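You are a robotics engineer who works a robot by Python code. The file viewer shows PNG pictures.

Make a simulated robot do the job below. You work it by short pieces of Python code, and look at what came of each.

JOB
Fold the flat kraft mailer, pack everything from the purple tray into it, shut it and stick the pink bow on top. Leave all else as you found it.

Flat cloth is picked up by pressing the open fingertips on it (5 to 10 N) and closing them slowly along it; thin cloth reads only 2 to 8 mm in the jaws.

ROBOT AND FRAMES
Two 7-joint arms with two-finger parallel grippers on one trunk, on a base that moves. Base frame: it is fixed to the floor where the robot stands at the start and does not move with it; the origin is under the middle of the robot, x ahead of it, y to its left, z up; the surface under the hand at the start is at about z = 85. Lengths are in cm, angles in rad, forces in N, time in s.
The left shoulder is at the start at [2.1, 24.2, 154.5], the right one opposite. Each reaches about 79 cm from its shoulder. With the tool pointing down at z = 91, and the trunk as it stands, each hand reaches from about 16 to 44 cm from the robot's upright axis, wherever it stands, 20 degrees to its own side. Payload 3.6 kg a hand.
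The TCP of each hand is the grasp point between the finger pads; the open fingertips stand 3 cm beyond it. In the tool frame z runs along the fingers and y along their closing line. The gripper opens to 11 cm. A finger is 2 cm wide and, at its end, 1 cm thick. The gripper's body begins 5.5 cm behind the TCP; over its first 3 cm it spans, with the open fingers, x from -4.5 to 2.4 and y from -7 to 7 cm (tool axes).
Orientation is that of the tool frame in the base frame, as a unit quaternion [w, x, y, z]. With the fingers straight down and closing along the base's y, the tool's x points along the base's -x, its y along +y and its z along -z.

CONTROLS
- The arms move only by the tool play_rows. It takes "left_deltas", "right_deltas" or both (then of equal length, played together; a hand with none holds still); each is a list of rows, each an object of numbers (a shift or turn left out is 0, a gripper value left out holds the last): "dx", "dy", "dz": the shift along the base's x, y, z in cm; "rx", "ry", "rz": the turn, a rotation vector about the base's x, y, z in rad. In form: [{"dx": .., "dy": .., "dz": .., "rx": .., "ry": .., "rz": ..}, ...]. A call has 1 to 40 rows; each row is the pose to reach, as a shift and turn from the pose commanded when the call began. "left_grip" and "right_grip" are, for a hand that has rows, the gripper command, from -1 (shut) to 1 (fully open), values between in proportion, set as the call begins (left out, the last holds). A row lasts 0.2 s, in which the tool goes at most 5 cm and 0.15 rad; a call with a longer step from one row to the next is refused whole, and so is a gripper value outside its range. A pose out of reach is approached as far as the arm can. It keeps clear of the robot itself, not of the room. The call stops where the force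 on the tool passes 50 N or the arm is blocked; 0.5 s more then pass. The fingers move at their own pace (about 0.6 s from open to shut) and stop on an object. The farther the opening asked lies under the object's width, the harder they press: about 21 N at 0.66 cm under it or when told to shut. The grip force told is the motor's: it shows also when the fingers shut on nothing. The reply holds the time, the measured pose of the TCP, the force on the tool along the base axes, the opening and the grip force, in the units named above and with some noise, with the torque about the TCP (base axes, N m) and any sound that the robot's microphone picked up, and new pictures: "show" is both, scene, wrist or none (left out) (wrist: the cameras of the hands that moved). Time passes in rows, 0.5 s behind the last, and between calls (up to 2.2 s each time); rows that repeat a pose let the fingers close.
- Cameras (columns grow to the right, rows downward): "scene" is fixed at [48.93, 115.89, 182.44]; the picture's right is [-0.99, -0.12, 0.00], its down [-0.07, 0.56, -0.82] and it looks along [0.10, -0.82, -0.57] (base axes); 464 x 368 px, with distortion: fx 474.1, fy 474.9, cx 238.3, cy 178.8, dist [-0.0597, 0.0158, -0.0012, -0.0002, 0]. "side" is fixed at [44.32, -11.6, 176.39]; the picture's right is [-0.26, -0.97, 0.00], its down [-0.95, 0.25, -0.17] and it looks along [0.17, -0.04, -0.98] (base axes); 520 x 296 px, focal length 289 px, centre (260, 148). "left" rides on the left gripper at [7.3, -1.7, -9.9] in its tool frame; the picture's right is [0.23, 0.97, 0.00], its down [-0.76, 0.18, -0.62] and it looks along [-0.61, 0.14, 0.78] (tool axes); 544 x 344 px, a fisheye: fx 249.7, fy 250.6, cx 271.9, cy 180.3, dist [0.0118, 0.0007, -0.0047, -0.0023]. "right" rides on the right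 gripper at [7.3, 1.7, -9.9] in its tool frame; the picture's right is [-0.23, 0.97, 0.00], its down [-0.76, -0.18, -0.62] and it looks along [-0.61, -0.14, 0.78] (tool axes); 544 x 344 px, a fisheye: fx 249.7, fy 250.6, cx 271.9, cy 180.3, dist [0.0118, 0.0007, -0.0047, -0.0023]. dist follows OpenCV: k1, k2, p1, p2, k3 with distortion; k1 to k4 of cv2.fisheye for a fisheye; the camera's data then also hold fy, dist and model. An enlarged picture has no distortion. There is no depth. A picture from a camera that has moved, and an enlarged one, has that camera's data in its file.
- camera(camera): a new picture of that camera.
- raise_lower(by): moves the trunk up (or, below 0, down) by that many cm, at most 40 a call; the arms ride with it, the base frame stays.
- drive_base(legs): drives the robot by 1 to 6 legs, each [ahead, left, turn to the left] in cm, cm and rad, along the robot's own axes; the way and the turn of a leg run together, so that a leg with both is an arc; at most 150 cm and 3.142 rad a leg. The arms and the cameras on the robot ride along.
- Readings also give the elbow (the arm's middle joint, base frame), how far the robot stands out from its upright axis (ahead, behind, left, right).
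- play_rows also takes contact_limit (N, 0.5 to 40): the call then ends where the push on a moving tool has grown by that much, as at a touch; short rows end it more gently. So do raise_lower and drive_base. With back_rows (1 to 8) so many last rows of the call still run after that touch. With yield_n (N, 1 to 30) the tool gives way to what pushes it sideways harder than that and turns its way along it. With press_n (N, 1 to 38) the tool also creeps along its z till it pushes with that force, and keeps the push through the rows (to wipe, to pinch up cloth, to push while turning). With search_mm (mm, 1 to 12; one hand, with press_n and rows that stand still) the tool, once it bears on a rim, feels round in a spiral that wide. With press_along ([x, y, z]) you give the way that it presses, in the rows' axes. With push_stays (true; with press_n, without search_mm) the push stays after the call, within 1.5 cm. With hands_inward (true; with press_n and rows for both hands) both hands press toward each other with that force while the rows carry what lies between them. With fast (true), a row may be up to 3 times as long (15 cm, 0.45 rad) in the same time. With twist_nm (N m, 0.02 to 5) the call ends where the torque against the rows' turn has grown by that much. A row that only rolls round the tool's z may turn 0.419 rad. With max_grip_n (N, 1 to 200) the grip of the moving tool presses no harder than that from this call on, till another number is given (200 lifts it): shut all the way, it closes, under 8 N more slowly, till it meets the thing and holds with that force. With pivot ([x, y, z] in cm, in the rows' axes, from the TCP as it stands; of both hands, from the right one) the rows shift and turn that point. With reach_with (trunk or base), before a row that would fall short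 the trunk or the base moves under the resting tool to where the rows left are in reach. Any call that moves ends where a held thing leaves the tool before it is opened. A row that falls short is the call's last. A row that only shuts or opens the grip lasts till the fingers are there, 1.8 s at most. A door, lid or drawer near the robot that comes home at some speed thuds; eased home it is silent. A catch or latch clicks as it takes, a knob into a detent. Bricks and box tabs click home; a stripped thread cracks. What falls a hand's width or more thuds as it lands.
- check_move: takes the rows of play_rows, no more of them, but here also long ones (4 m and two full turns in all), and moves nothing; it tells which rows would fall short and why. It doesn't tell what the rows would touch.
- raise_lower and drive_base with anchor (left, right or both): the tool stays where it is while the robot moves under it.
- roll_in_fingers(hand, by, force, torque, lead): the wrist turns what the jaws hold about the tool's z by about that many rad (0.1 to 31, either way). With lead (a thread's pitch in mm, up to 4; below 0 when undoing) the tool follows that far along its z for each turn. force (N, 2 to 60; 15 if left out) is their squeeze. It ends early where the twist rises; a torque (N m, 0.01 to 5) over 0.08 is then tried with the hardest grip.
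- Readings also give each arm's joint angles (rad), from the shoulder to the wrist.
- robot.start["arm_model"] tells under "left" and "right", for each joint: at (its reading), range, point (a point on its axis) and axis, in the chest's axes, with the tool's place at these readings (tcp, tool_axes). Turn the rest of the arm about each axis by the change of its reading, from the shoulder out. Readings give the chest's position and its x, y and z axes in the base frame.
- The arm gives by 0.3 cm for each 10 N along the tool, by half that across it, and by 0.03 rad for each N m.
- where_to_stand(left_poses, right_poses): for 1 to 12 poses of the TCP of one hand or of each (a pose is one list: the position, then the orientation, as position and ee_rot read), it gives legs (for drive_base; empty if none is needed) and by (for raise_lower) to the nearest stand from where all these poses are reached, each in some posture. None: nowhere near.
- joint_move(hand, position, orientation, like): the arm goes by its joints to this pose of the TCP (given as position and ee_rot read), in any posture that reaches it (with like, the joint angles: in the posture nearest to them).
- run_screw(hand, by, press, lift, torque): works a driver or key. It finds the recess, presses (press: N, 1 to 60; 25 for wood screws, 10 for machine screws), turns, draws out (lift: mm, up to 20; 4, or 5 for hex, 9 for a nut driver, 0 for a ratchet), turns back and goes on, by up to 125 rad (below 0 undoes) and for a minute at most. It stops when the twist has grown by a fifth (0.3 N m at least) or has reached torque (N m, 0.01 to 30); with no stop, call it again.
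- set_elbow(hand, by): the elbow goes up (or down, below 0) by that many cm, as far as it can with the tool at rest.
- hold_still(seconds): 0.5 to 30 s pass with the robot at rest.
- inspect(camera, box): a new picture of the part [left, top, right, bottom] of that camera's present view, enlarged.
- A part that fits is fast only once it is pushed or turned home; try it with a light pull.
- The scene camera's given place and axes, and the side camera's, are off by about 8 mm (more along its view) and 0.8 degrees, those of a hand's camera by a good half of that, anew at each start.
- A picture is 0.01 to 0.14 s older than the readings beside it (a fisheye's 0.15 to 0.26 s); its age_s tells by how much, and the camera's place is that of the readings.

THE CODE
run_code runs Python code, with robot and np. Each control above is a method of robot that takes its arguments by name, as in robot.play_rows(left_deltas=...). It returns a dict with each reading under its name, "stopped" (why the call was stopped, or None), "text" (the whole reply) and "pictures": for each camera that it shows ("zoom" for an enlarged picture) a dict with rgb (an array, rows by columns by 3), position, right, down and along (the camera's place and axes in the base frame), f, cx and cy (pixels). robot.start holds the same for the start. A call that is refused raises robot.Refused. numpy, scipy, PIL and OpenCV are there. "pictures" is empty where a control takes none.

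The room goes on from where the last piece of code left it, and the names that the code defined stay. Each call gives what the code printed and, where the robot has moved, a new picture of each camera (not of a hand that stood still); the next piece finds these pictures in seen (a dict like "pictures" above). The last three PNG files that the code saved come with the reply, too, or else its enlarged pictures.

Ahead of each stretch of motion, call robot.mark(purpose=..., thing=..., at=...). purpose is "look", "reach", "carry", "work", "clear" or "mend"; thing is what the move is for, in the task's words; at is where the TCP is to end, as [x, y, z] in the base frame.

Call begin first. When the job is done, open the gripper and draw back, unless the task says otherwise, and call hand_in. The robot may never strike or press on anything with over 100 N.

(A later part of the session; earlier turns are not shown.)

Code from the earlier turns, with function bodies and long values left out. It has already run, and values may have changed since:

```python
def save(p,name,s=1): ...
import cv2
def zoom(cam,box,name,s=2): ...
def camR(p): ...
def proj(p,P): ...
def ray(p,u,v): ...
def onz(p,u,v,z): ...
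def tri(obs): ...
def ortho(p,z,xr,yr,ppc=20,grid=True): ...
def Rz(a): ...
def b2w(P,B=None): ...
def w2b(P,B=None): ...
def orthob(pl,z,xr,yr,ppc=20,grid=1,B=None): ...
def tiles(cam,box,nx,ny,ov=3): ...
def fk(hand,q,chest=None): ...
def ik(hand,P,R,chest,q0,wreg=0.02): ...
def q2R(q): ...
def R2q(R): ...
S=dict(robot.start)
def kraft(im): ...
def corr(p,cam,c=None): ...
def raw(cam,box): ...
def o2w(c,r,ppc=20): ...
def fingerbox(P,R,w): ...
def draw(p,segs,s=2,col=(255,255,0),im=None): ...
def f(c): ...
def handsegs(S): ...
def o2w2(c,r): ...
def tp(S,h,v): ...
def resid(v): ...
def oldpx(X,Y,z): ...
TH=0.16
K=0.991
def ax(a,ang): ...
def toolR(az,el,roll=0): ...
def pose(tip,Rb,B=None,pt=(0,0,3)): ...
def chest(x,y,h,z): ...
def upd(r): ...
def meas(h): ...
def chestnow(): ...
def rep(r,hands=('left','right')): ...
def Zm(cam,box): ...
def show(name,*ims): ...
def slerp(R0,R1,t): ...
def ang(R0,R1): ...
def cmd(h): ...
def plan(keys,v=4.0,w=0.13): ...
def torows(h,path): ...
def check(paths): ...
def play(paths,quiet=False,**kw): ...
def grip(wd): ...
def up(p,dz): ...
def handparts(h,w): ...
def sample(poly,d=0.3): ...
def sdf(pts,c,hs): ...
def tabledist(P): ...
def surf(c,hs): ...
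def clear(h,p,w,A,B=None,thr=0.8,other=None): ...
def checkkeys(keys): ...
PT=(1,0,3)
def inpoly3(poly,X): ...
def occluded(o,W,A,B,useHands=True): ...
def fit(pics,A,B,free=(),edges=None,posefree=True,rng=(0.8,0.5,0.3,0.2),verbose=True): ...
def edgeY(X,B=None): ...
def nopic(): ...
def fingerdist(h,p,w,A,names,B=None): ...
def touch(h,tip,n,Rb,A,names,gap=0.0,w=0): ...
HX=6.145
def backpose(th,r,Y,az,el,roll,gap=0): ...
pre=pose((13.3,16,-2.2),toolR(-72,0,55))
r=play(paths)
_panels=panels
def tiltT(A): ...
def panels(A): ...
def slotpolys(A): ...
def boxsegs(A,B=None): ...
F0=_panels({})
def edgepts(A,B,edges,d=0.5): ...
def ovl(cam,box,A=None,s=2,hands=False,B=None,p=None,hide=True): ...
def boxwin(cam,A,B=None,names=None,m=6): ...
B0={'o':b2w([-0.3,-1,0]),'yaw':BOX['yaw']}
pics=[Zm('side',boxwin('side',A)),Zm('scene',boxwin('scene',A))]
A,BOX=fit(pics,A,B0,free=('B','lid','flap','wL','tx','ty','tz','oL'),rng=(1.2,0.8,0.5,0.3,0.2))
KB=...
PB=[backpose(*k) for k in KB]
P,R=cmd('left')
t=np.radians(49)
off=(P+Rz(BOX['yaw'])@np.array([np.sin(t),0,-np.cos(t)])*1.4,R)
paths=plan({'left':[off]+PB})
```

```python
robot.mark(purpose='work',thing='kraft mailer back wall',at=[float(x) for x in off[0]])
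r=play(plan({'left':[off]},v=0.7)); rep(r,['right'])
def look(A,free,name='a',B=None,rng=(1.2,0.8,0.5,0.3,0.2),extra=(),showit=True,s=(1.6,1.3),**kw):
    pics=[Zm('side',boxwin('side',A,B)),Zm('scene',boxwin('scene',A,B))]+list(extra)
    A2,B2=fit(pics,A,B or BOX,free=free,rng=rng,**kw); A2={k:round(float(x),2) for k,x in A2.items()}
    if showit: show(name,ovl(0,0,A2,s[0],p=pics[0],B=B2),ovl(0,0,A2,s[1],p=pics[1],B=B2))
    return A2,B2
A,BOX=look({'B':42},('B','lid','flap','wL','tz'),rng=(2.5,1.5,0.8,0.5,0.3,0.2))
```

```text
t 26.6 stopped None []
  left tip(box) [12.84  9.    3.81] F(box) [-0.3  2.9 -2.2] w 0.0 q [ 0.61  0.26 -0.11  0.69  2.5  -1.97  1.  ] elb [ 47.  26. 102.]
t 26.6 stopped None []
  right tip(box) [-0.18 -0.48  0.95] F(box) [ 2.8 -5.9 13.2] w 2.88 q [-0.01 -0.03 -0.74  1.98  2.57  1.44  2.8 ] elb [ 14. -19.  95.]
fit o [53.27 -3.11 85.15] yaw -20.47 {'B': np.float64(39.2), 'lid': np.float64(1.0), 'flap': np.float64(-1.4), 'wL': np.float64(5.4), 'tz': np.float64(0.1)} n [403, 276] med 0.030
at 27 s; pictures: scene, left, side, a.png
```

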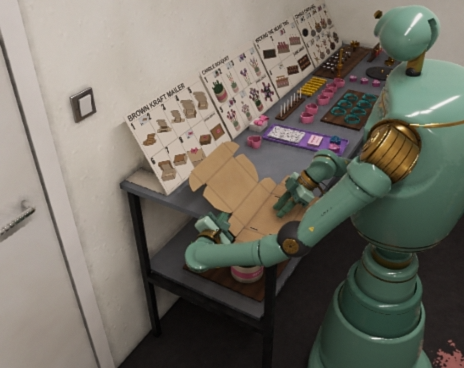

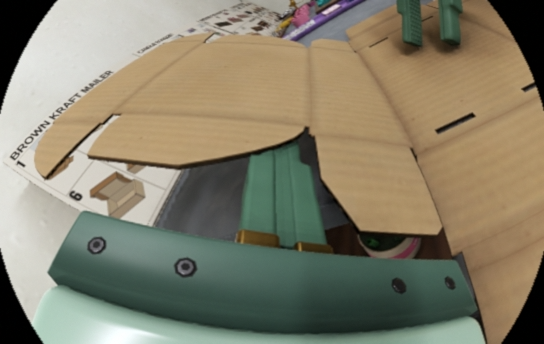

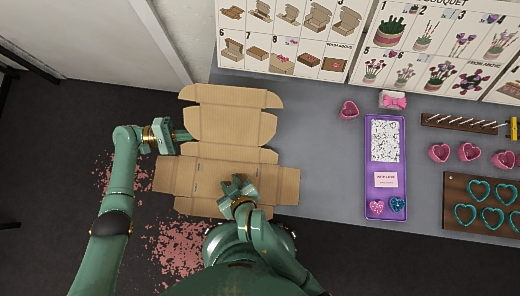

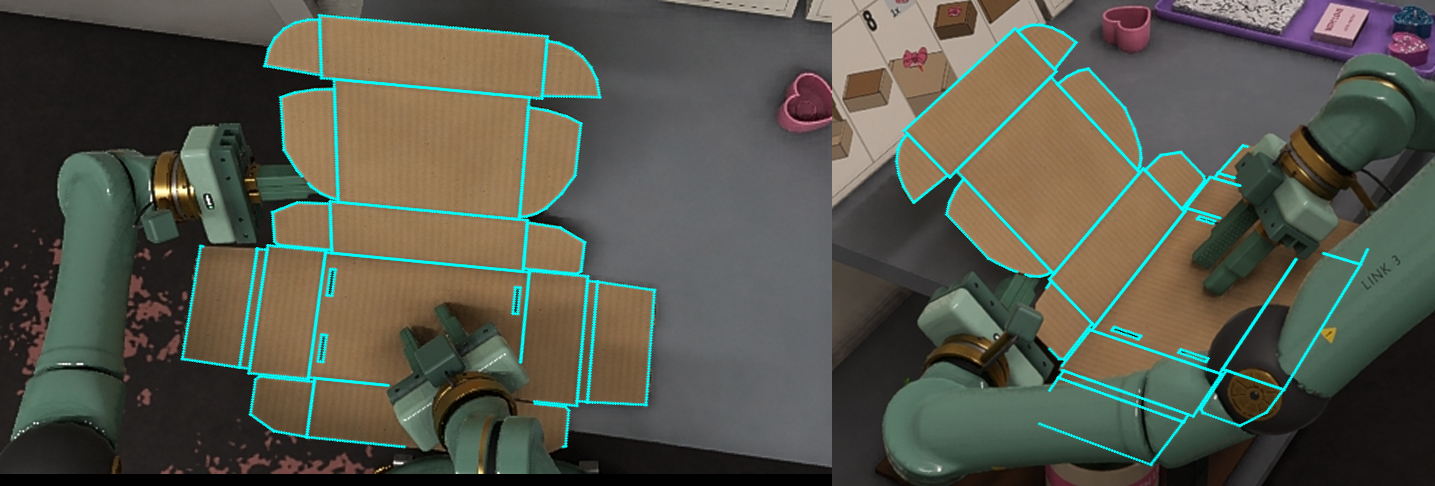

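```python
def backpose(th,r,Y,az,el,roll,gap=0):
    t=np.radians(th); return touch('left',(HX+r*np.cos(t),Y,0.08+r*np.sin(t)),(np.sin(t),0,-np.cos(t)),toolR(az,el,roll),{'B':th,'wL':3},['B','lid','wL','eBL'],gap)
P,R=cmd('left'); tb=w2b(P+3*R[:,2]); t=np.radians(A['B']); print(tb,(tb[0]-HX)*np.cos(t)+tb[2]*np.sin(t), Rz(BOX['yaw']).T@R[:,2])
KB=[(50,7.3,9.1,-84,0,50),(62,7.2,9.1,-88,1,55),(76,7.1,9.1,-93,5,62),(90,7.0,9.1,-96,10,70),(100,6.9,9.1,-96,14,75),(108,6.9,9.1,-95,17,80),(116,6.9,9.1,-94,20,80)]
PB=[backpose(*k) for k in KB]
for k,p in zip(KB,PB): print(k[0],w2b(p[0]+3*p[1][:,2]).round(1),clear('left',p,0,{'B':k[0]},None,0.5,('right',meas('right'),3)))
for th in(112,116,120): print(th,clear('right',meas('right'),3,{'B':th},None,1))
paths=plan({'left':PB},v=0.9); rr=check(paths);nopic()
if 'every row' in rr['text']:
    robot.mark(purpose='work',thing='kraft mailer back wall',at=[float(x) for x in PB[-1][0]])
    play({'right':[cmd('right')]*4},press_n=22,press_along=[0,0,-1],push_stays=True)
    r=play(paths); rep(r,['right'])
    A,BOX=look({'B':114,'wL':5},('B','lid','flap','wL','tz'),rng=(2.5,1.5,0.8,0.5,0.3,0.2))
```

```text
[12.827  9.233  3.899] 7.6418332681453025 [ 0.151 -0.989 -0.   ]
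50 [11.8  9.1  4.9] fin/wL -0.17 tip/wL 0.00 fin/eBL 0.11 tip/lid 0.25 tip/B 0.41
62 [10.6  9.1  5.9] fin/wL -0.08 tip/wL -0.05 tip/lid 0.23 fin/eBL 0.28 tip/B 0.43
76 [9.1 9.1 6.7] tip/wL -0.02 fin/wL 0.10 tip/lid 0.36 tip/B 0.47
90 [7.4 9.1 7.1] tip/wL -0.01 fin/wL 0.24 tip/lid 0.43 tip/B 0.49
100 [6.2 9.1 7.1] tip/wL 0.01 fin/wL 0.32 tip/lid 0.47
108 [5.3 9.1 7.1] tip/wL -0.00 fin/wL 0.36
116 [4.3 9.1 6.9] tip/wL 0.01 fin/wL 0.32
112 tip/base 0.12 tip/TABLE 0.27
116 tip/base 0.12 tip/TABLE 0.27 wrist/flap 0.85
120 wrist/flap -0.33 wrist/cR -0.26 tip/base 0.12 tip/TABLE 0.27 body/lid 0.41 aux/lid 0.47 body/wR 0.65 wrist/lid 0.72
every row is in reach
   [cmd reset to measured] right [-0.19  0.    0.18]
t 27.5 stopped None []
  right tip(box) [-0.2  -0.49  0.95] F(box) [ 1.6 -5.3 21.1] w 2.88 q [-0.02 -0.03 -0.74  1.98  2.58  1.42  2.8 ] elb [ 13. -19.  95.]
t 30.6 stopped None []
  left tip(box) [4.36 8.77 6.93] F(box) [2.5 0.2 0.1] w 0.0 q [ 0.36  0.37 -0.1   1.44  2.32 -2.09  0.96] elb [42. 31. 99.]
t 30.6 stopped None []
  right tip(box) [-0.26 -0.43  0.94] F(box) [ 1.6 -5.6 22.9] w 2.88 q [-0.02 -0.03 -0.74  1.98  2.59  1.41  2.8 ] elb [ 14. -19.  95.]
fit o [53.22 -3.08 85.15] yaw -20.24 {'B': np.float64(115.4), 'lid': np.float64(1.2), 'flap': np.float64(-0.1), 'wL': np.float64(-1.2), 'tz': np.float64(0.1)} n [312, 256] med 0.036
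at 31 s; pictures: scene, left, side, none.png, a.png
```

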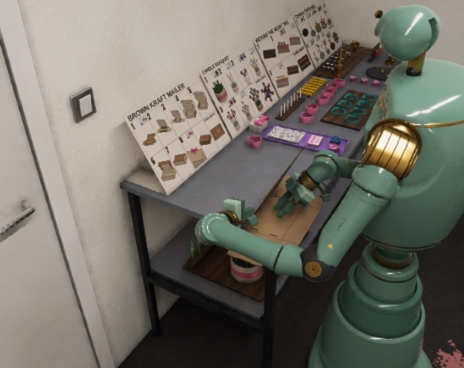

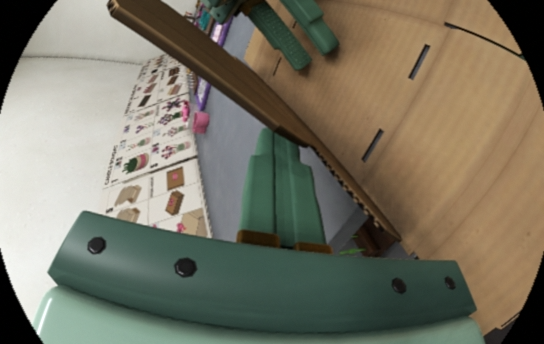

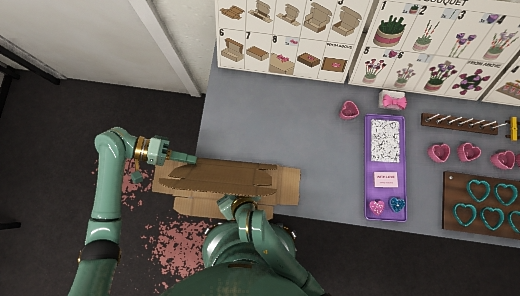

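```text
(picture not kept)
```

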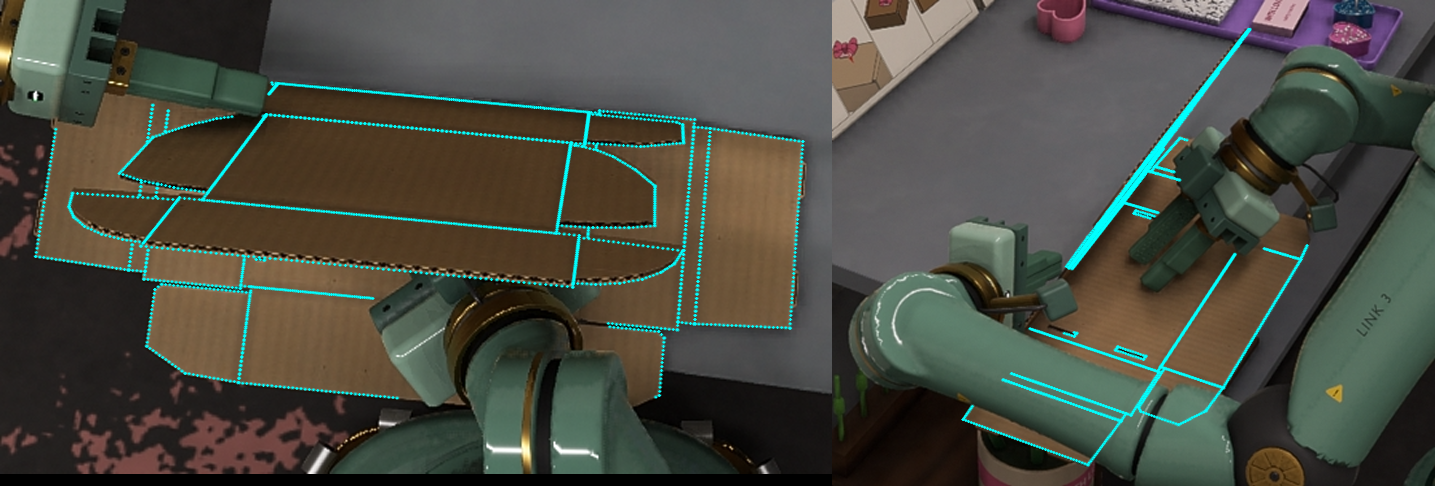

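```python
PB2=[backpose(100,6.9,9.1,-95,20,80),backpose(86,6.7,9.1,-94,20,80),backpose(72,6.5,9.3,-92,20,80)]
for p in PB2: print(clear('left',p,0,{'B':90},None,0.7))
paths=plan({'left':PB2},v=1.0); rr=check(paths)
if 'every row' in rr['text']:
    robot.mark(purpose='clear',thing='kraft mailer back wall',at=[float(x) for x in PB2[-1][0]])
    r=play(paths); rep(r,['right'])
    A,BOX=look({'B':88},('B','lid','flap','wL','tz'),rng=(5,3,1.5,0.8,0.5,0.3,0.2))
```

```text
fin/wL -0.76 tip/wL -0.57 tip/lid -0.06 tip/B 0.18 tip/eBL 0.41
tip/B 0.38 tip/wL 0.43 tip/eBL 0.45 fin/wL 0.53 tip/lid 0.62

every row is in reach
t 32.8 stopped None []
  left tip(box) [9.6  9.23 5.76] F(box) [ 0.7 -0.6 -1.1] w 0.0 q [ 0.53  0.32 -0.12  1.16  2.27 -2.08  0.86] elb [ 45.  28. 101.]
t 32.8 stopped None []
  right tip(box) [-0.21 -0.44  0.95] F(box) [ 2.5 -5.1 22.7] w 2.88 q [-0.02 -0.03 -0.74  1.98  2.58  1.41  2.8 ] elb [ 14. -19.  95.]
fit o [53.21 -3.05 85.15] yaw -20.22 {'B': np.float64(73.2), 'lid': np.float64(-0.8), 'flap': np.float64(51.1), 'wL': np.float64(1.9), 'tz': np.float64(0.1)} n [292, 264] med 0.031
at 33 s; pictures: scene, left, side, a.png
```

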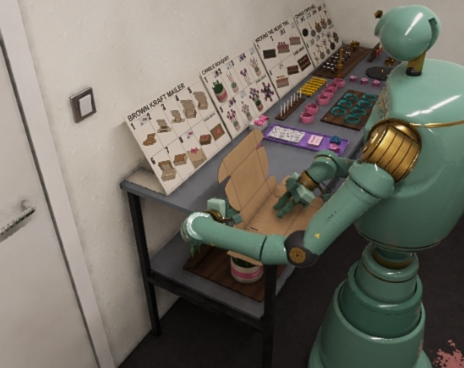

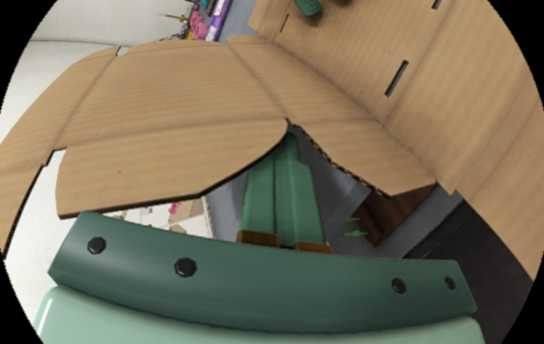

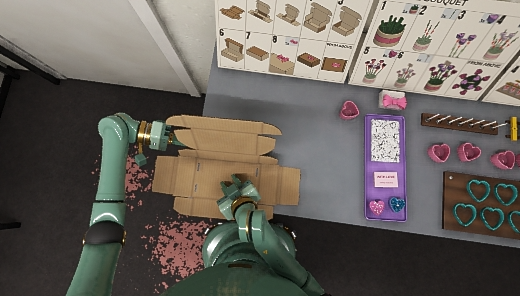

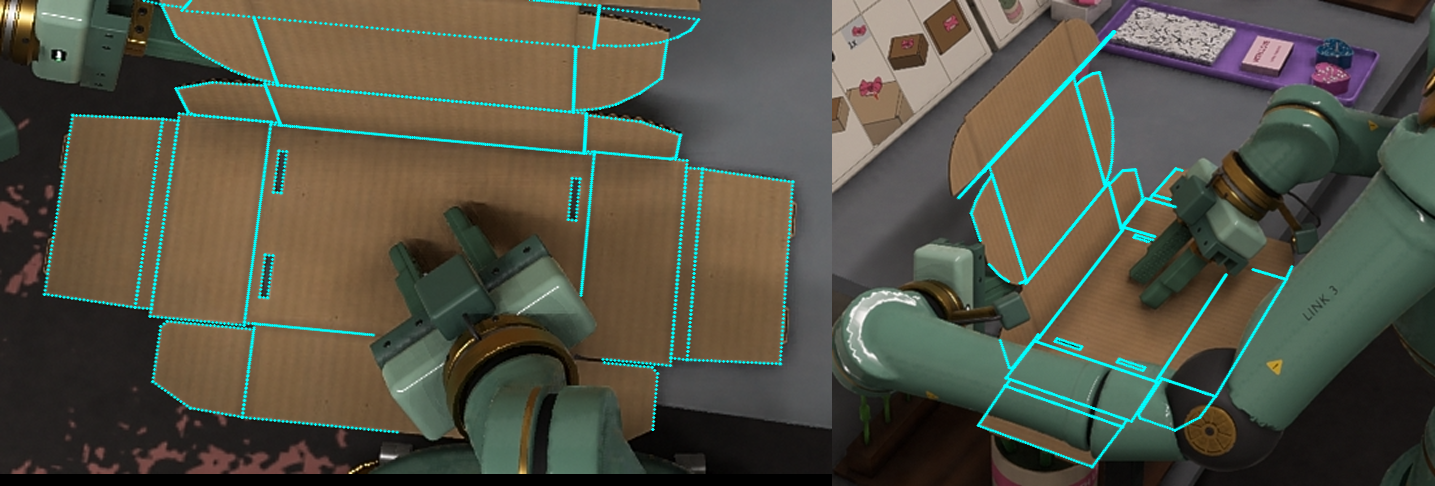

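```python
PB2=[backpose(62,6.6,9.2,-90,12,70),backpose(52,6.7,9.0,-89,5,60)]
for p,th in zip(PB2,(62,58)): print(clear('left',p,0,{'B':th},None,0.9))
paths=plan({'left':PB2},v=0.8); rr=check(paths)
if 'every row' in rr['text']:
    robot.mark(purpose='clear',thing='kraft mailer back wall',at=[float(x) for x in PB2[-1][0]])
    r=play(paths); rep(r,['right'])
    A,BOX=look({'B':60},('B','lid','wL','tz'),rng=(4,2.5,1.5,0.8,0.5,0.3,0.2))
    print(clear('left',meas('left'),0,A,None,1.5))
```

```text
fin/wL -0.16 tip/wL 0.12 fin/eBL 0.27 tip/lid 0.36 tip/eBL 0.48 tip/B 0.49
fin/wL 0.68 fin/eBL 0.72 tip/wL 0.86
every row is in reach
t 34.2 stopped None []
  left tip(box) [11.36  8.93  4.52] F(box) [ 0.7 -1.   0.6] w 0.0 q [ 0.63  0.27 -0.12  0.76  2.46 -2.09  0.95] elb [ 47.  26. 102.]
t 34.2 stopped None []
  right tip(box) [-0.18 -0.46  0.95] F(box) [ 1.8 -5.3 23.1] w 2.88 q [-0.02 -0.03 -0.74  1.98  2.58  1.41  2.8 ] elb [ 14. -19.  95.]
fit o [53.24 -3.03 85.15] yaw -20.22 {'B': np.float64(54.5), 'lid': np.float64(-0.8), 'wL': np.float64(0.2), 'tz': np.float64(0.1)} n [406, 289] med 0.030
fin/wL 0.19 tip/wL 0.40 fin/eBL 0.41 tip/lid 0.54 tip/eBL 0.61 tip/B 0.66 body/iL 1.32 brk/eBL 1.38 body/sL 1.47 fin/B 1.47
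at 34 s; pictures: scene, left, side, a.png
```

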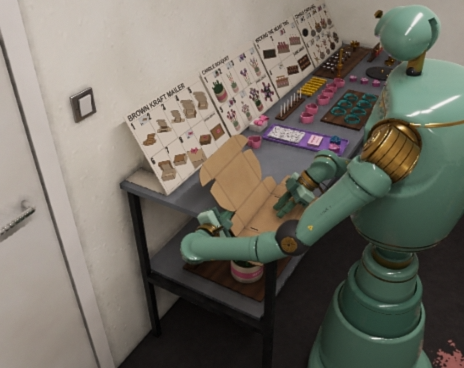

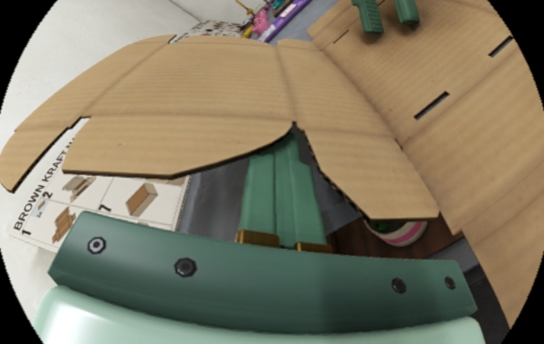

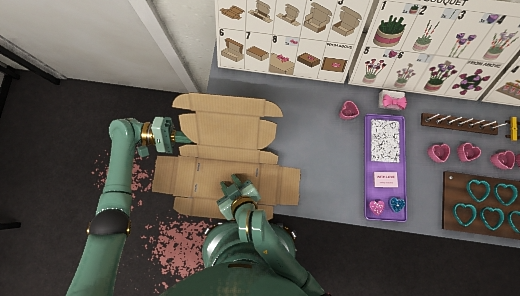

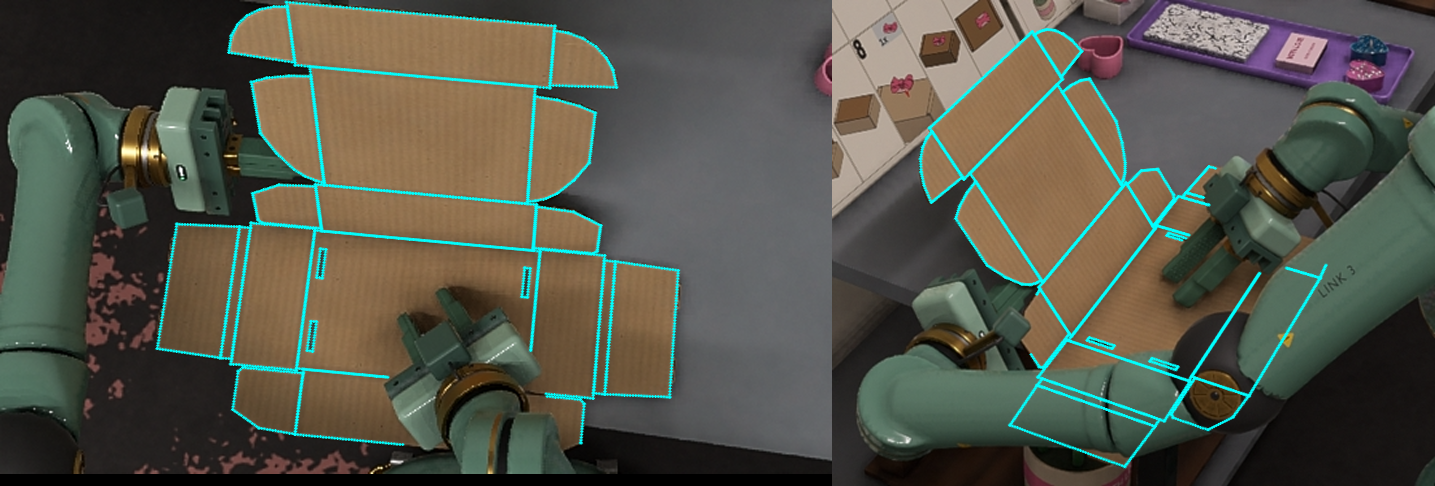

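```python
show('a',ovl('left',[235,100,345,190],None,1.6),ovl('scene',[205,190,250,230],None,2))
```

```text
at 34 s; pictures: a.png
```

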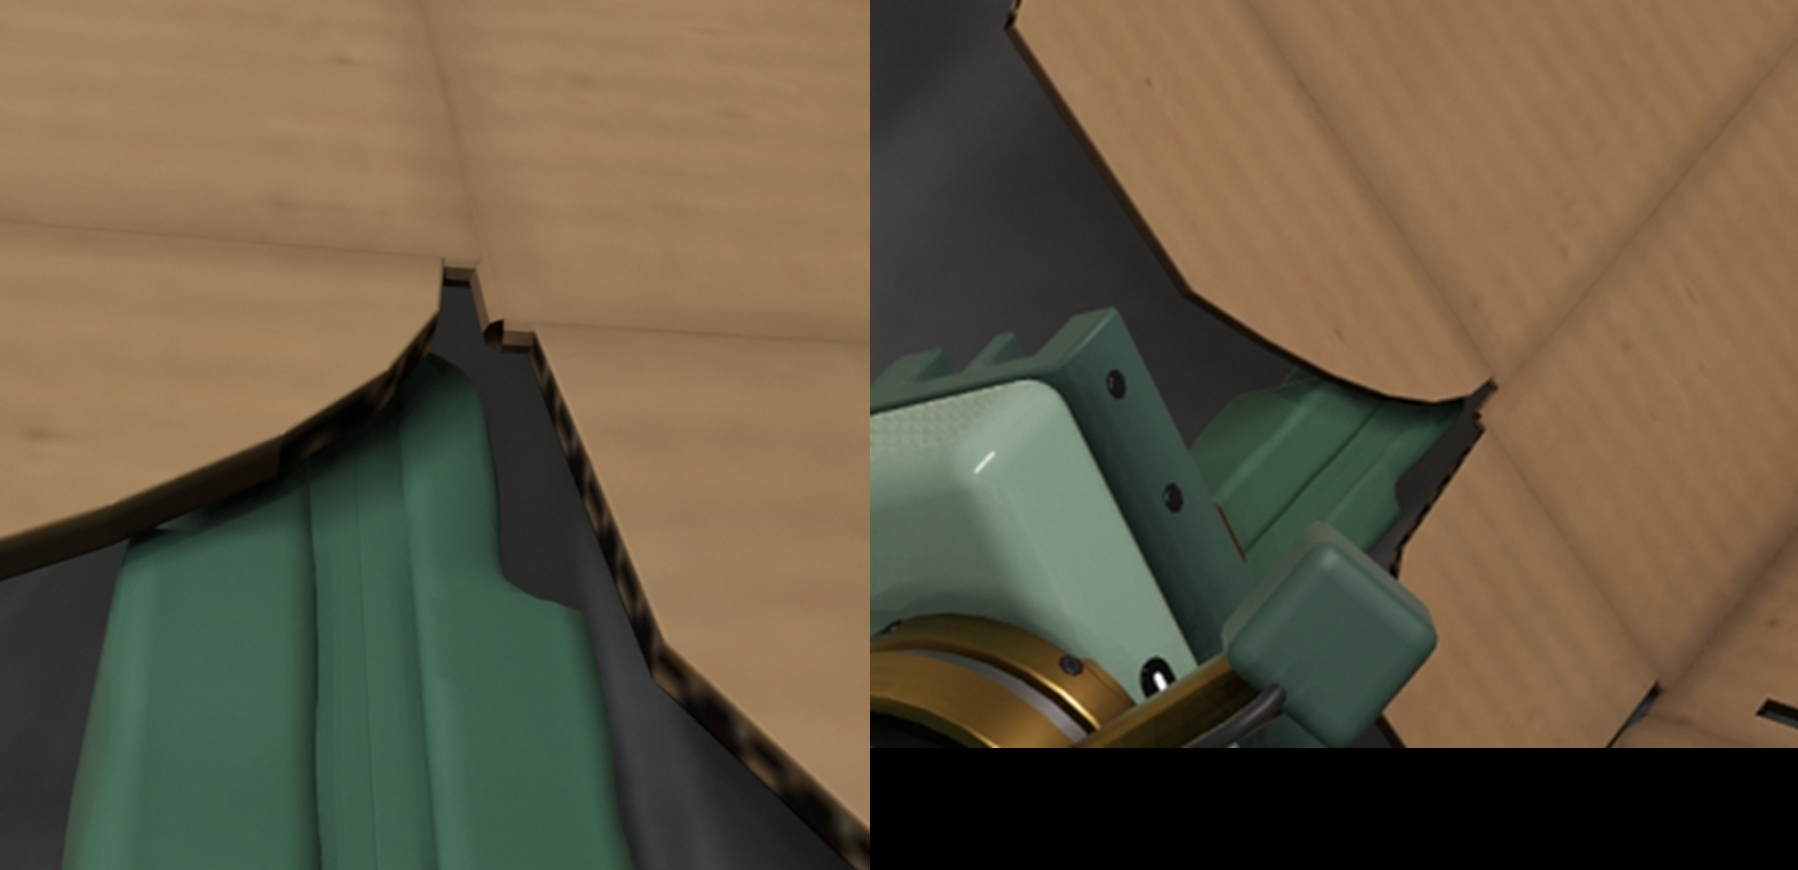

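```python
PB2=[backpose(44,7.0,9.0,-86,2,55),backpose(36,7.2,9.0,-83,0,50)]
for p,th in zip(PB2,(50,50)): print(clear('left',p,0,{'B':th},None,0.9))
paths=plan({'left':PB2},v=0.7); rr=check(paths)
if 'every row' in rr['text']:
    robot.mark(purpose='clear',thing='kraft mailer back wall',at=[float(x) for x in PB2[-1][0]])
    r=play(paths); rep(r,['right'])
    A,BOX=look({'B':46},('B','lid','wL','tz'),rng=(4,2.5,1.5,0.8,0.5,0.3,0.2),s=(1.2,1))
    print(clear('left',meas('left'),0,A,None,1.5))
```

```text
fin/wL 0.68 fin/eBL 0.83 body/iL 0.89
body/iL 0.15 body/sL 0.45 body/oL 0.75
every row is in reach
t 35.4 stopped None []
  left tip(box) [12.9   8.85  3.1 ] F(box) [0.3 0.2 0.4] w 0.0 q [ 0.68  0.23 -0.09  0.53  2.48 -2.05  0.95] elb [ 49.  25. 103.]
t 35.4 stopped None []
  right tip(box) [-0.21 -0.48  0.95] F(box) [ 1.6 -3.9 23.6] w 2.88 q [-0.02 -0.03 -0.74  1.98  2.58  1.41  2.81] elb [ 14. -19.  95.]
fit o [53.24 -3.02 85.15] yaw -20.23 {'B': np.float64(47.4), 'lid': np.float64(-0.7), 'wL': np.float64(0.2), 'tz': np.float64(0.1)} n [414, 304] med 0.029
body/iL 0.13 body/sL 0.44 body/oL 0.59 brk/eBL 1.19 fin/TABLE 1.34 body/eBL 1.35 fin/eBL 1.40 fin/wL 1.48
at 35 s; pictures: scene, left, side, a.png
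```

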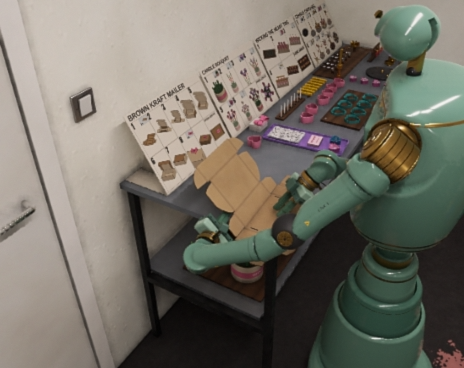

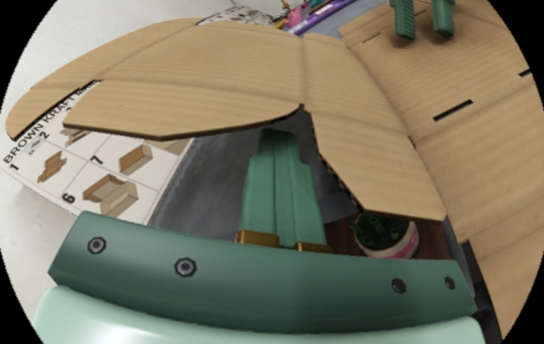

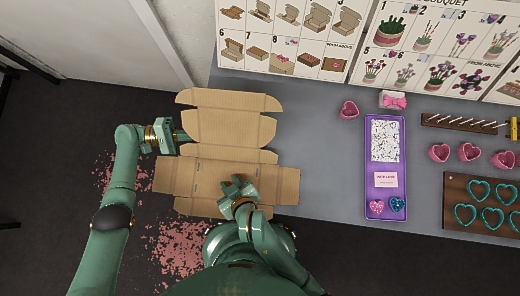

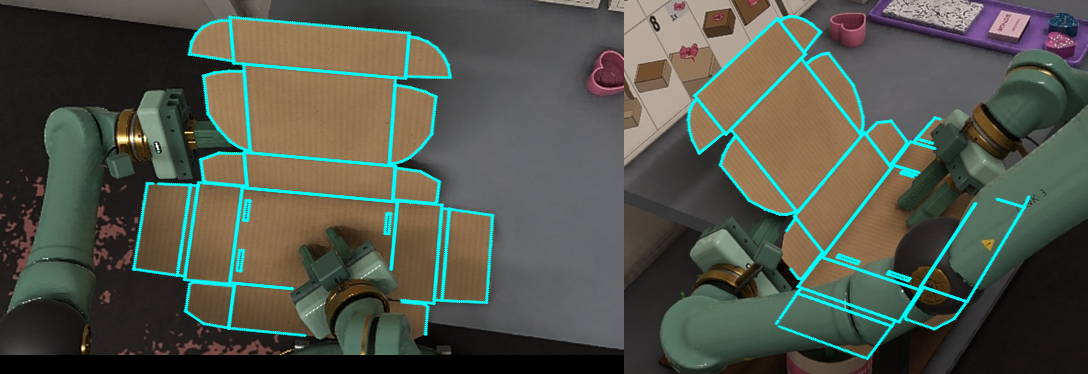

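```python
p=Zm('scene',[200,100,464,330]); sg=[]
for th in (135,150,172):
    P_=panels({'B':th}); 
    for n in('flap','cL','cR'):
        W=b2w(P_[n]); sg+=[(W[i],W[(i+1)%len(W)]) for i in range(len(W))]
im=draw(p,sg,2,(0,255,255))
for z,rad in((90,13),(100,17),(110,20)):
    c=np.array([[16.5+rad*np.cos(a),2+rad*np.sin(a),z] for a in np.linspace(0,2*np.pi,40)]); im=draw(p,list(zip(c[:-1],c[1:])),2,(255,0,0),im)
show('a',im); print(w2b([15.87,1.97,85]))
RP2=toolR(90,70,180); pin2=pose((0,-18.6,0.16),RP2,pt=PT)
for th in(90,120,150,172): print(th,clear('right',pin2,7,{'B':th},None,2.5))
P,R=cmd('right'); paths=plan({'right':[(P+[0,0,1.5],R),up(pin2,1.5),pin2]}); check(paths)
KB=[(48,5.6,7.3,-89,0,55,0.3),(62,5.4,7.3,-92,3,58),(76,5.2,7.3,-96,9,64),(90,5.0,7.2,-100,15,72),(105,4.9,7.2,-100,22,80),(120,4.8,7.2,-98,28,85),(135,4.8,7.2,-95,34,90),(150,4.8,7.2,-92,38,90),(162,4.8,7.2,-90,42,90),(172,4.8,7.2,-90,45,90)]
def backpose(th,r,Y,az,el,roll,gap=0):
    t=np.radians(th); return touch('left',(HX+r*np.cos(t),Y,0.08+r*np.sin(t)),(np.sin(t),0,-np.cos(t)),toolR(az,el,roll),{'B':th},['B','lid','wL','eBL'],gap)
PB=[backpose(*k) for k in KB]
for k,p in zip(KB,PB): print(k[0],w2b(p[0]+3*p[1][:,2]).round(1),clear('left',p,0,{'B':k[0]},None,0.5))
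check(plan({'left':PB}))
```

```text
[-36.795  -8.239  -0.15 ]
90 tip/iR 0.05 tip/TABLE 0.16 tip/sR 0.56 tip/oR 1.00 fin/iR 1.94 fin/TABLE 2.10 tip/eBR 2.15 fin/eBR 2.34
120 tip/iR 0.05 tip/TABLE 0.16 tip/sR 0.56 tip/oR 1.00 tip/eBR 1.75 fin/iR 1.94 fin/eBR 2.04 fin/TABLE 2.10
150 tip/iR 0.05 tip/TABLE 0.16 tip/sR 0.56 tip/oR 1.00 tip/eBR 1.43 fin/iR 1.94 fin/TABLE 2.10 fin/eBR 2.30
172 tip/iR 0.05 tip/TABLE 0.16 tip/sR 0.56 tip/oR 1.00 tip/eBR 1.47 fin/iR 1.94 fin/TABLE 2.10
every row is in reach
48 [11.2  7.3  3.1] body/oL -0.32 body/sL -0.01 body/iL -0.01 brk/eBL 0.30 fin/wL 0.31 body/eBL 0.42 fin/B 0.45 fin/eBL 0.46 tip/wL 0.48 tip/lid 0.49
62 [10.   7.3  4.1] brk/eBL -0.01 fin/eBL 0.23 fin/B 0.23 body/oL 0.24 tip/B 0.35 tip/eBL 0.37 fin/wL 0.37 body/sL 0.42 tip/lid 0.44 tip/wL 0.46 body/iL 0.46
76 [8.7 7.3 4.8] fin/eBL 0.03 tip/B 0.07 fin/B 0.07 tip/eBL 0.19 tip/lid 0.32 fin/wL 0.36 tip/wL 0.42
90 [7.4 7.2 5.1] tip/B -0.01 fin/eBL 0.10 fin/B 0.18 tip/eBL 0.30 tip/lid 0.35
105 [6.1 7.2 5.2] tip/B 0.03 fin/eBL 0.27 fin/B 0.37 tip/eBL 0.47 tip/lid 0.49
120 [4.9 7.2 4.9] tip/B 0.04 fin/eBL 0.36 fin/B 0.45
135 [3.6 7.2 4.4] tip/B -0.02
150 [2.6 7.2 3.5] tip/B 0.01 tip/lid 0.41
162 [1.9 7.2 2.5] tip/B -0.03 tip/lid 0.21
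172 [1.5 7.2 1.6] tip/B -0.03 tip/lid 0.06
every row is in reach
at 35 s; pictures: scene, side, a.png
```

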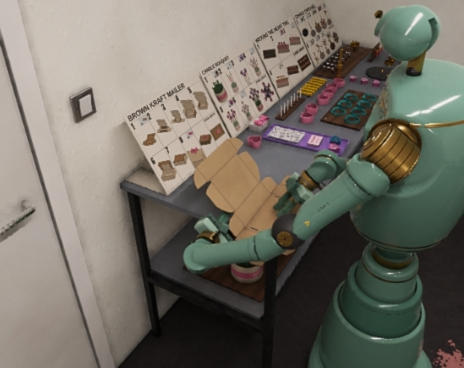

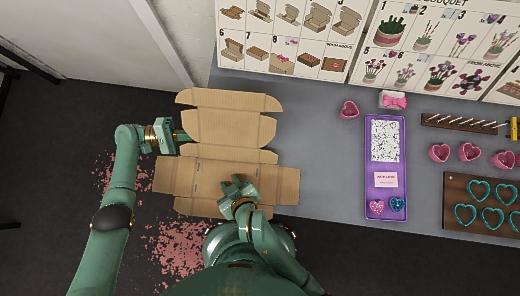

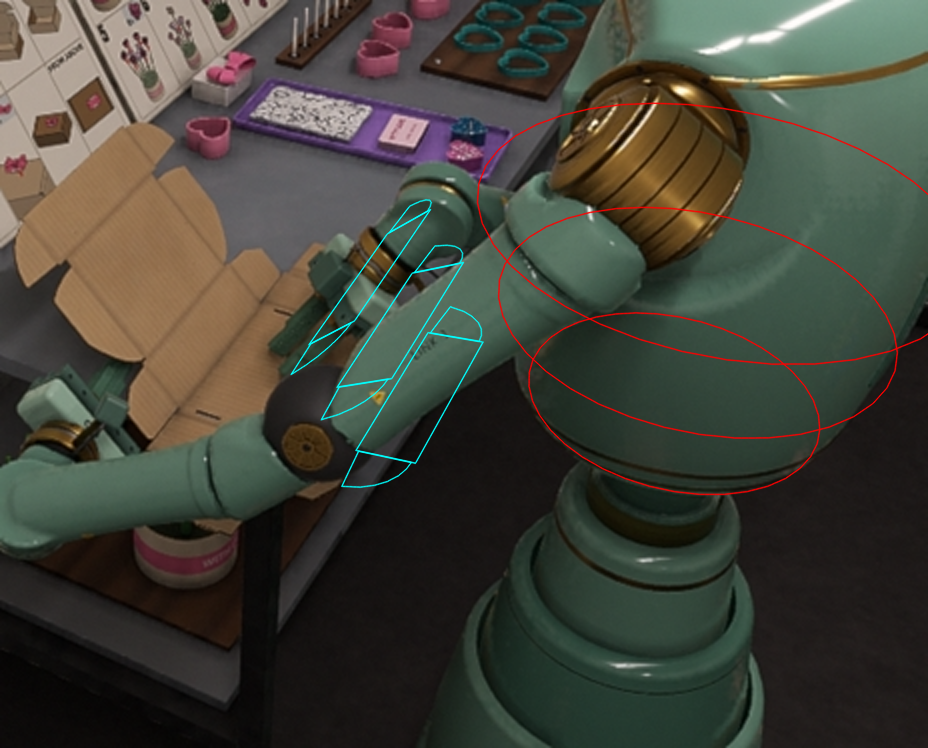

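```python
P,R=cmd('right'); pin2=pose((0,-18.6,0.16),RP2,pt=PT)
mid=(0.5*(P+pin2[0])+[0,0,2.2],slerp(R,RP2_w:=pin2[1],0.5))
paths=plan({'right':[(P+[0,0,1.2],R),mid,up(pin2,0.9),up(pin2,0.25)]},v=[1.2,3,3,0.65])
for p in paths['right']: 
    c=clear('right',p,7,A,None,0.6)
    if c: print(c)
robot.mark(purpose='reach',thing='kraft mailer',at=[float(x) for x in pin2[0]])
play({'right':paths['right'][:1]},quiet=True)
play({'right':paths['right'][1:]},right_grip=grip(7))
r=play({'right':[cmd('right')]*8},press_n=25,press_along=[0,0,-1],push_stays=True)
P,R=meas('right'); print([w2b(P+R@[1,y,3]) for y in (4,-4)],S['right_torque'])
A,BOX=look(A,('B','lid','wL','tz'),showit=False); nopic()
```

```text
tip/iR 0.16 tip/TABLE 0.41
   [cmd reset to measured] right [ 0.02  0.26 -1.09]
t 38.3 stopped None []
  right tip(box) [  0.17 -17.83   0.59] F(box) [ 0.9  0.5 -0.1] w 6.96 q [ 0.19  0.2  -0.32  2.02  2.83  2.37  1.28] elb [ 18. -30.  96.]
   [cmd reset to measured] right [ 0.17 -0.16 -0.37]
t 40.0 stopped None []
  right tip(box) [  0.22 -17.74   0.39] F(box) [-1.5 -1.4 24.6] w 6.96 q [ 0.18  0.2  -0.31  2.01  2.83  2.35  1.27] elb [ 18. -29.  96.]
[array([ -3.781, -18.682,   0.032]), array([  4.219, -18.68 ,   0.047])] [0.04, 0.18, -0.03]
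fit o [53.18 -2.97 85.15] yaw -20.29 {'B': np.float64(46.9), 'lid': np.float64(-0.6), 'wL': np.float64(0.1), 'tz': np.float64(0.1)} n [428, 344] med 0.027
at 40 s; pictures: scene, right, side, none.png
```

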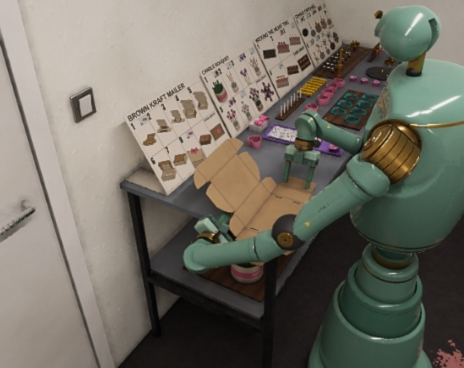

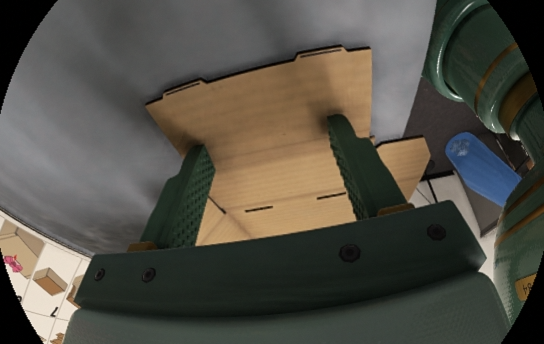

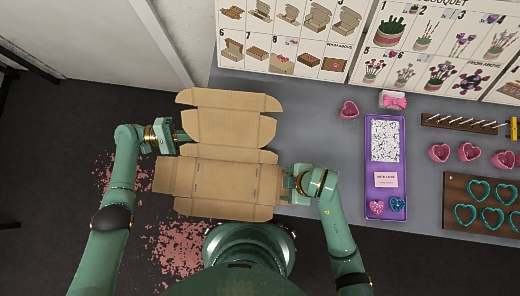

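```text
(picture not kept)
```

```python
KB=[(47,6.7,7.7,-88,0,50,0.4),(62,6.0,7.4,-92,3,55),(76,5.3,7.3,-96,9,64),(90,5.0,7.2,-100,15,72),(105,4.9,7.2,-100,22,80),(120,4.8,7.2,-98,28,85),(135,4.8,7.2,-95,34,90),(150,4.8,7.2,-92,38,90),(162,4.8,7.2,-90,42,90),(171,4.8,7.2,-90,45,90)]
PB=[backpose(*k) for k in KB]
for k,p in zip(KB[:3],PB): print(k[0],clear('left',p,0,{'B':k[0]},None,0.4))
paths=plan({'left':PB[:8]},v=0.8); rr=check(paths)
if 'every row' in rr['text']:
    robot.mark(purpose='work',thing='kraft mailer back wall',at=[float(x) for x in PB[-1][0]])
    r=play(paths); rep(r,['right'])
    A,BOX=look({'B':150},('B','lid','tz'),rng=(2.5,1.5,0.8,0.5,0.3,0.2),s=(1.4,1.2))
```

```text
47 
62 fin/eBL 0.00 fin/B 0.02 tip/B 0.14 tip/eBL 0.15 fin/wL 0.18 tip/lid 0.22 tip/wL 0.25
76 fin/eBL -0.01 tip/B 0.04 fin/B 0.05 tip/eBL 0.17 tip/lid 0.28 fin/wL 0.32 tip/wL 0.38
every row is in reach
t 44.0 stopped None []
  left tip(box) [2.75 7.18 3.74] F(box) [ 6.5 -1.2  5.7] w 0.0 q [ 0.26  0.29 -0.08  1.69  1.96 -2.12  0.95] elb [38. 29. 97.]
t 44.0 stopped None []
  right tip(box) [  0.21 -17.74   0.49] F(box) [-1.8 -0.4 24.9] w 6.96 q [ 0.19  0.2  -0.31  2.    2.84  2.35  1.26] elb [ 18. -29.  96.]
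fit o [52.75 -2.77 85.15] yaw -18.67 {'B': np.float64(138.4), 'lid': np.float64(0.8), 'tz': np.float64(0.1)} n [219, 254] med 0.034
at 45 s; pictures: scene, left, side, a.png
```

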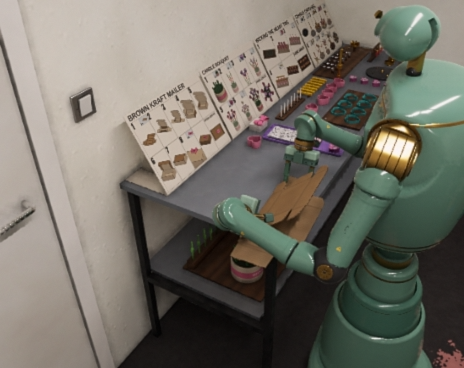

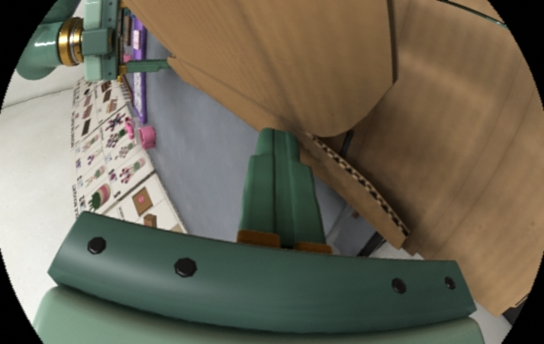

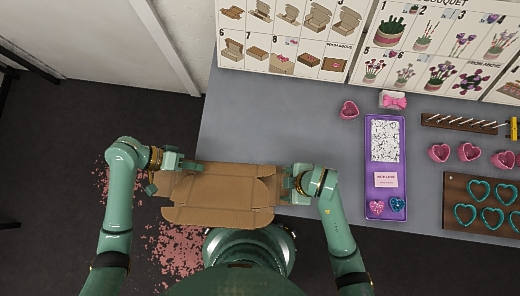

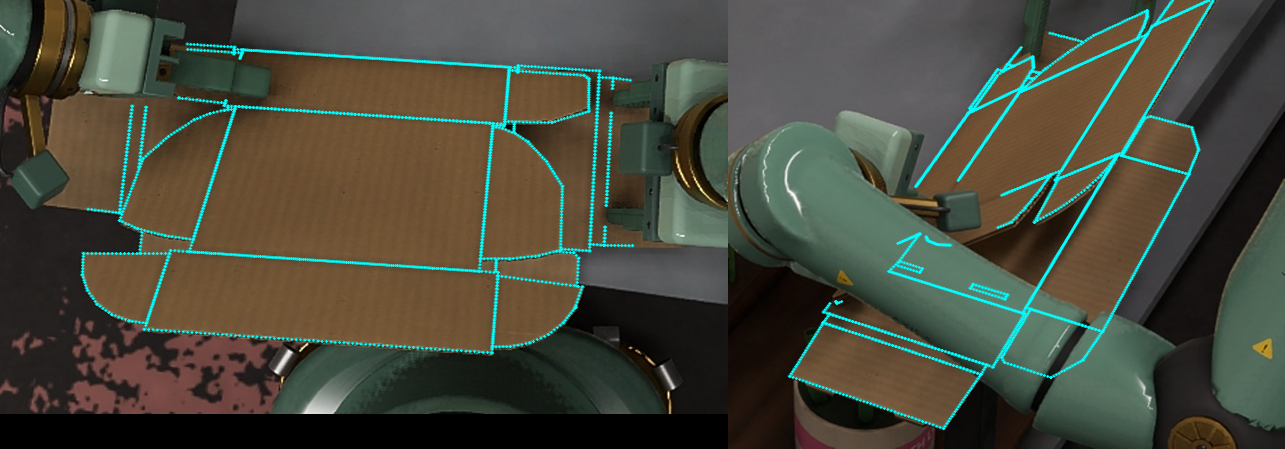

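```python
P,R=cmd('left'); d=Rz(BOX['yaw'])@np.array([-0.45,0,-0.89])
path=[(P+d*0.15*i,R) for i in range(1,8)]
r=play({'left':path},contact_limit=7); rep(r,['right'])
A,BOX=look({'B':143},('B','lid','tz'),rng=(2.5,1.5,0.8,0.5,0.3,0.2),showit=False); nopic()
```

```text
[cmd reset to measured] left [ 0.55 -0.11  1.02]
t 46.2 stopped stopped in row 5 (left hand): the force on the tool changed by as much as was asked; the commanded pose now lies on the row's line, as far along as the tool got ["stopped in row 5 (left hand): the force on the tool changed by as much as was asked; the commanded pose now lies on the row's line, as far along as the tool got"]
  left tip(box) [3.36 7.14 3.6 ] F(box) [ 5.5 -1.6  4.1] w 0.0 q [ 0.26  0.29 -0.08  1.7   1.95 -2.11  0.94] elb [38. 30. 97.]
t 46.2 stopped stopped in row 5 (left hand): the force on the tool changed by as much as was asked; the commanded pose now lies on the row's line, as far along as the tool got ["stopped in row 5 (left hand): the force on the tool changed by as much as was asked; the commanded pose now lies on the row's line, as far along as the tool got"]
  right tip(box) [  0.17 -17.8    0.48] F(box) [-2.5  0.6 23. ] w 6.96 q [ 0.19  0.2  -0.31  2.    2.84  2.35  1.26] elb [ 18. -29.  96.]
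fit o [52.73 -2.76 85.15] yaw -18.68 {'B': np.float64(140.9), 'lid': np.float64(-0.3), 'tz': np.float64(0.1)} n [199, 253] med 0.033
at 46 s; pictures: scene, side, none.png
```

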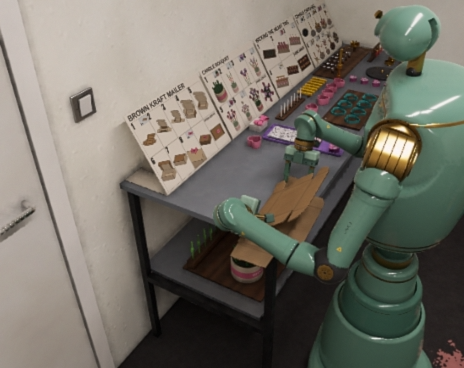

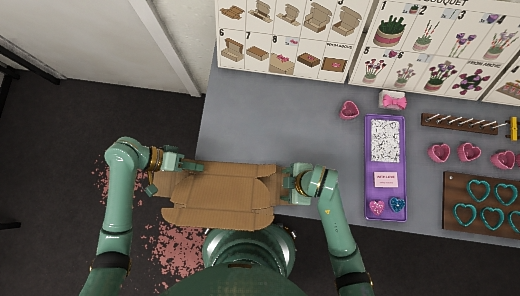

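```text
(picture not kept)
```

```python
KB=[(130,4.5,7.2,-96,33,88),(115,4.7,7.2,-99,27,84),(100,4.9,7.3,-100,21,78),(86,5.1,7.3,-99,15,72),(72,5.5,7.5,-96,9,64),(58,6.1,7.7,-92,4,56)]
PB=[backpose(*k) for k in KB]
for k,p in zip(KB,PB): print(k[0],clear('left',p,0,{'B':k[0]},None,0.3))
paths=plan({'left':PB},v=0.9); rr=check(paths)
if 'every row' in rr['text']:
    robot.mark(purpose='clear',thing='kraft mailer back wall',at=[float(x) for x in PB[-1][0]])
    r=play(paths); rep(r,['right'])
    A,BOX=look({'B':68},('B','lid','tz'),rng=(4,2.5,1.5,0.8,0.5,0.3,0.2),s=(1.4,1.2))
    print(clear('left',meas('left'),0,A,None,1.5))
```

```text
130 tip/B -0.05
115 tip/B 0.01
100 tip/B 0.01 fin/eBL 0.22
86 tip/B 0.01 fin/eBL 0.06 fin/B 0.19 tip/eBL 0.24 tip/lid 0.27
72 fin/eBL 0.00 tip/B 0.07 tip/eBL 0.14 fin/B 0.17 tip/lid 0.20 fin/wL 0.22 tip/wL 0.27
58 fin/eBL -0.00 fin/wL 0.08 tip/eBL 0.14 tip/B 0.14 tip/lid 0.17 tip/wL 0.17 fin/B 0.24
every row is in reach
t 49.7 stopped None []
  left tip(box) [10.27  7.55  4.53] F(box) [-1.5 -0.3  0. ] w 0.0 q [ 0.58  0.27 -0.15  0.84  2.5  -2.11  1.05] elb [ 46.  26. 101.]
t 49.7 stopped None []
  right tip(box) [  0.22 -17.81   0.48] F(box) [-1.5 -0.3 23.5] w 6.96 q [ 0.19  0.2  -0.31  2.    2.84  2.35  1.26] elb [ 18. -29.  96.]
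fit o [52.7  -2.73 85.15] yaw -18.70 {'B': np.float64(72.0), 'lid': np.float64(-1.0), 'tz': np.float64(0.1)} n [409, 347] med 0.029
body/oL 0.91 body/eBL 0.93 body/sL 1.01 brk/eBL 1.03 body/iL 1.04 fin/eBL 1.13 fin/B 1.15 tip/B 1.31 tip/eBL 1.35
at 50 s; pictures: scene, left, side, a.png
```

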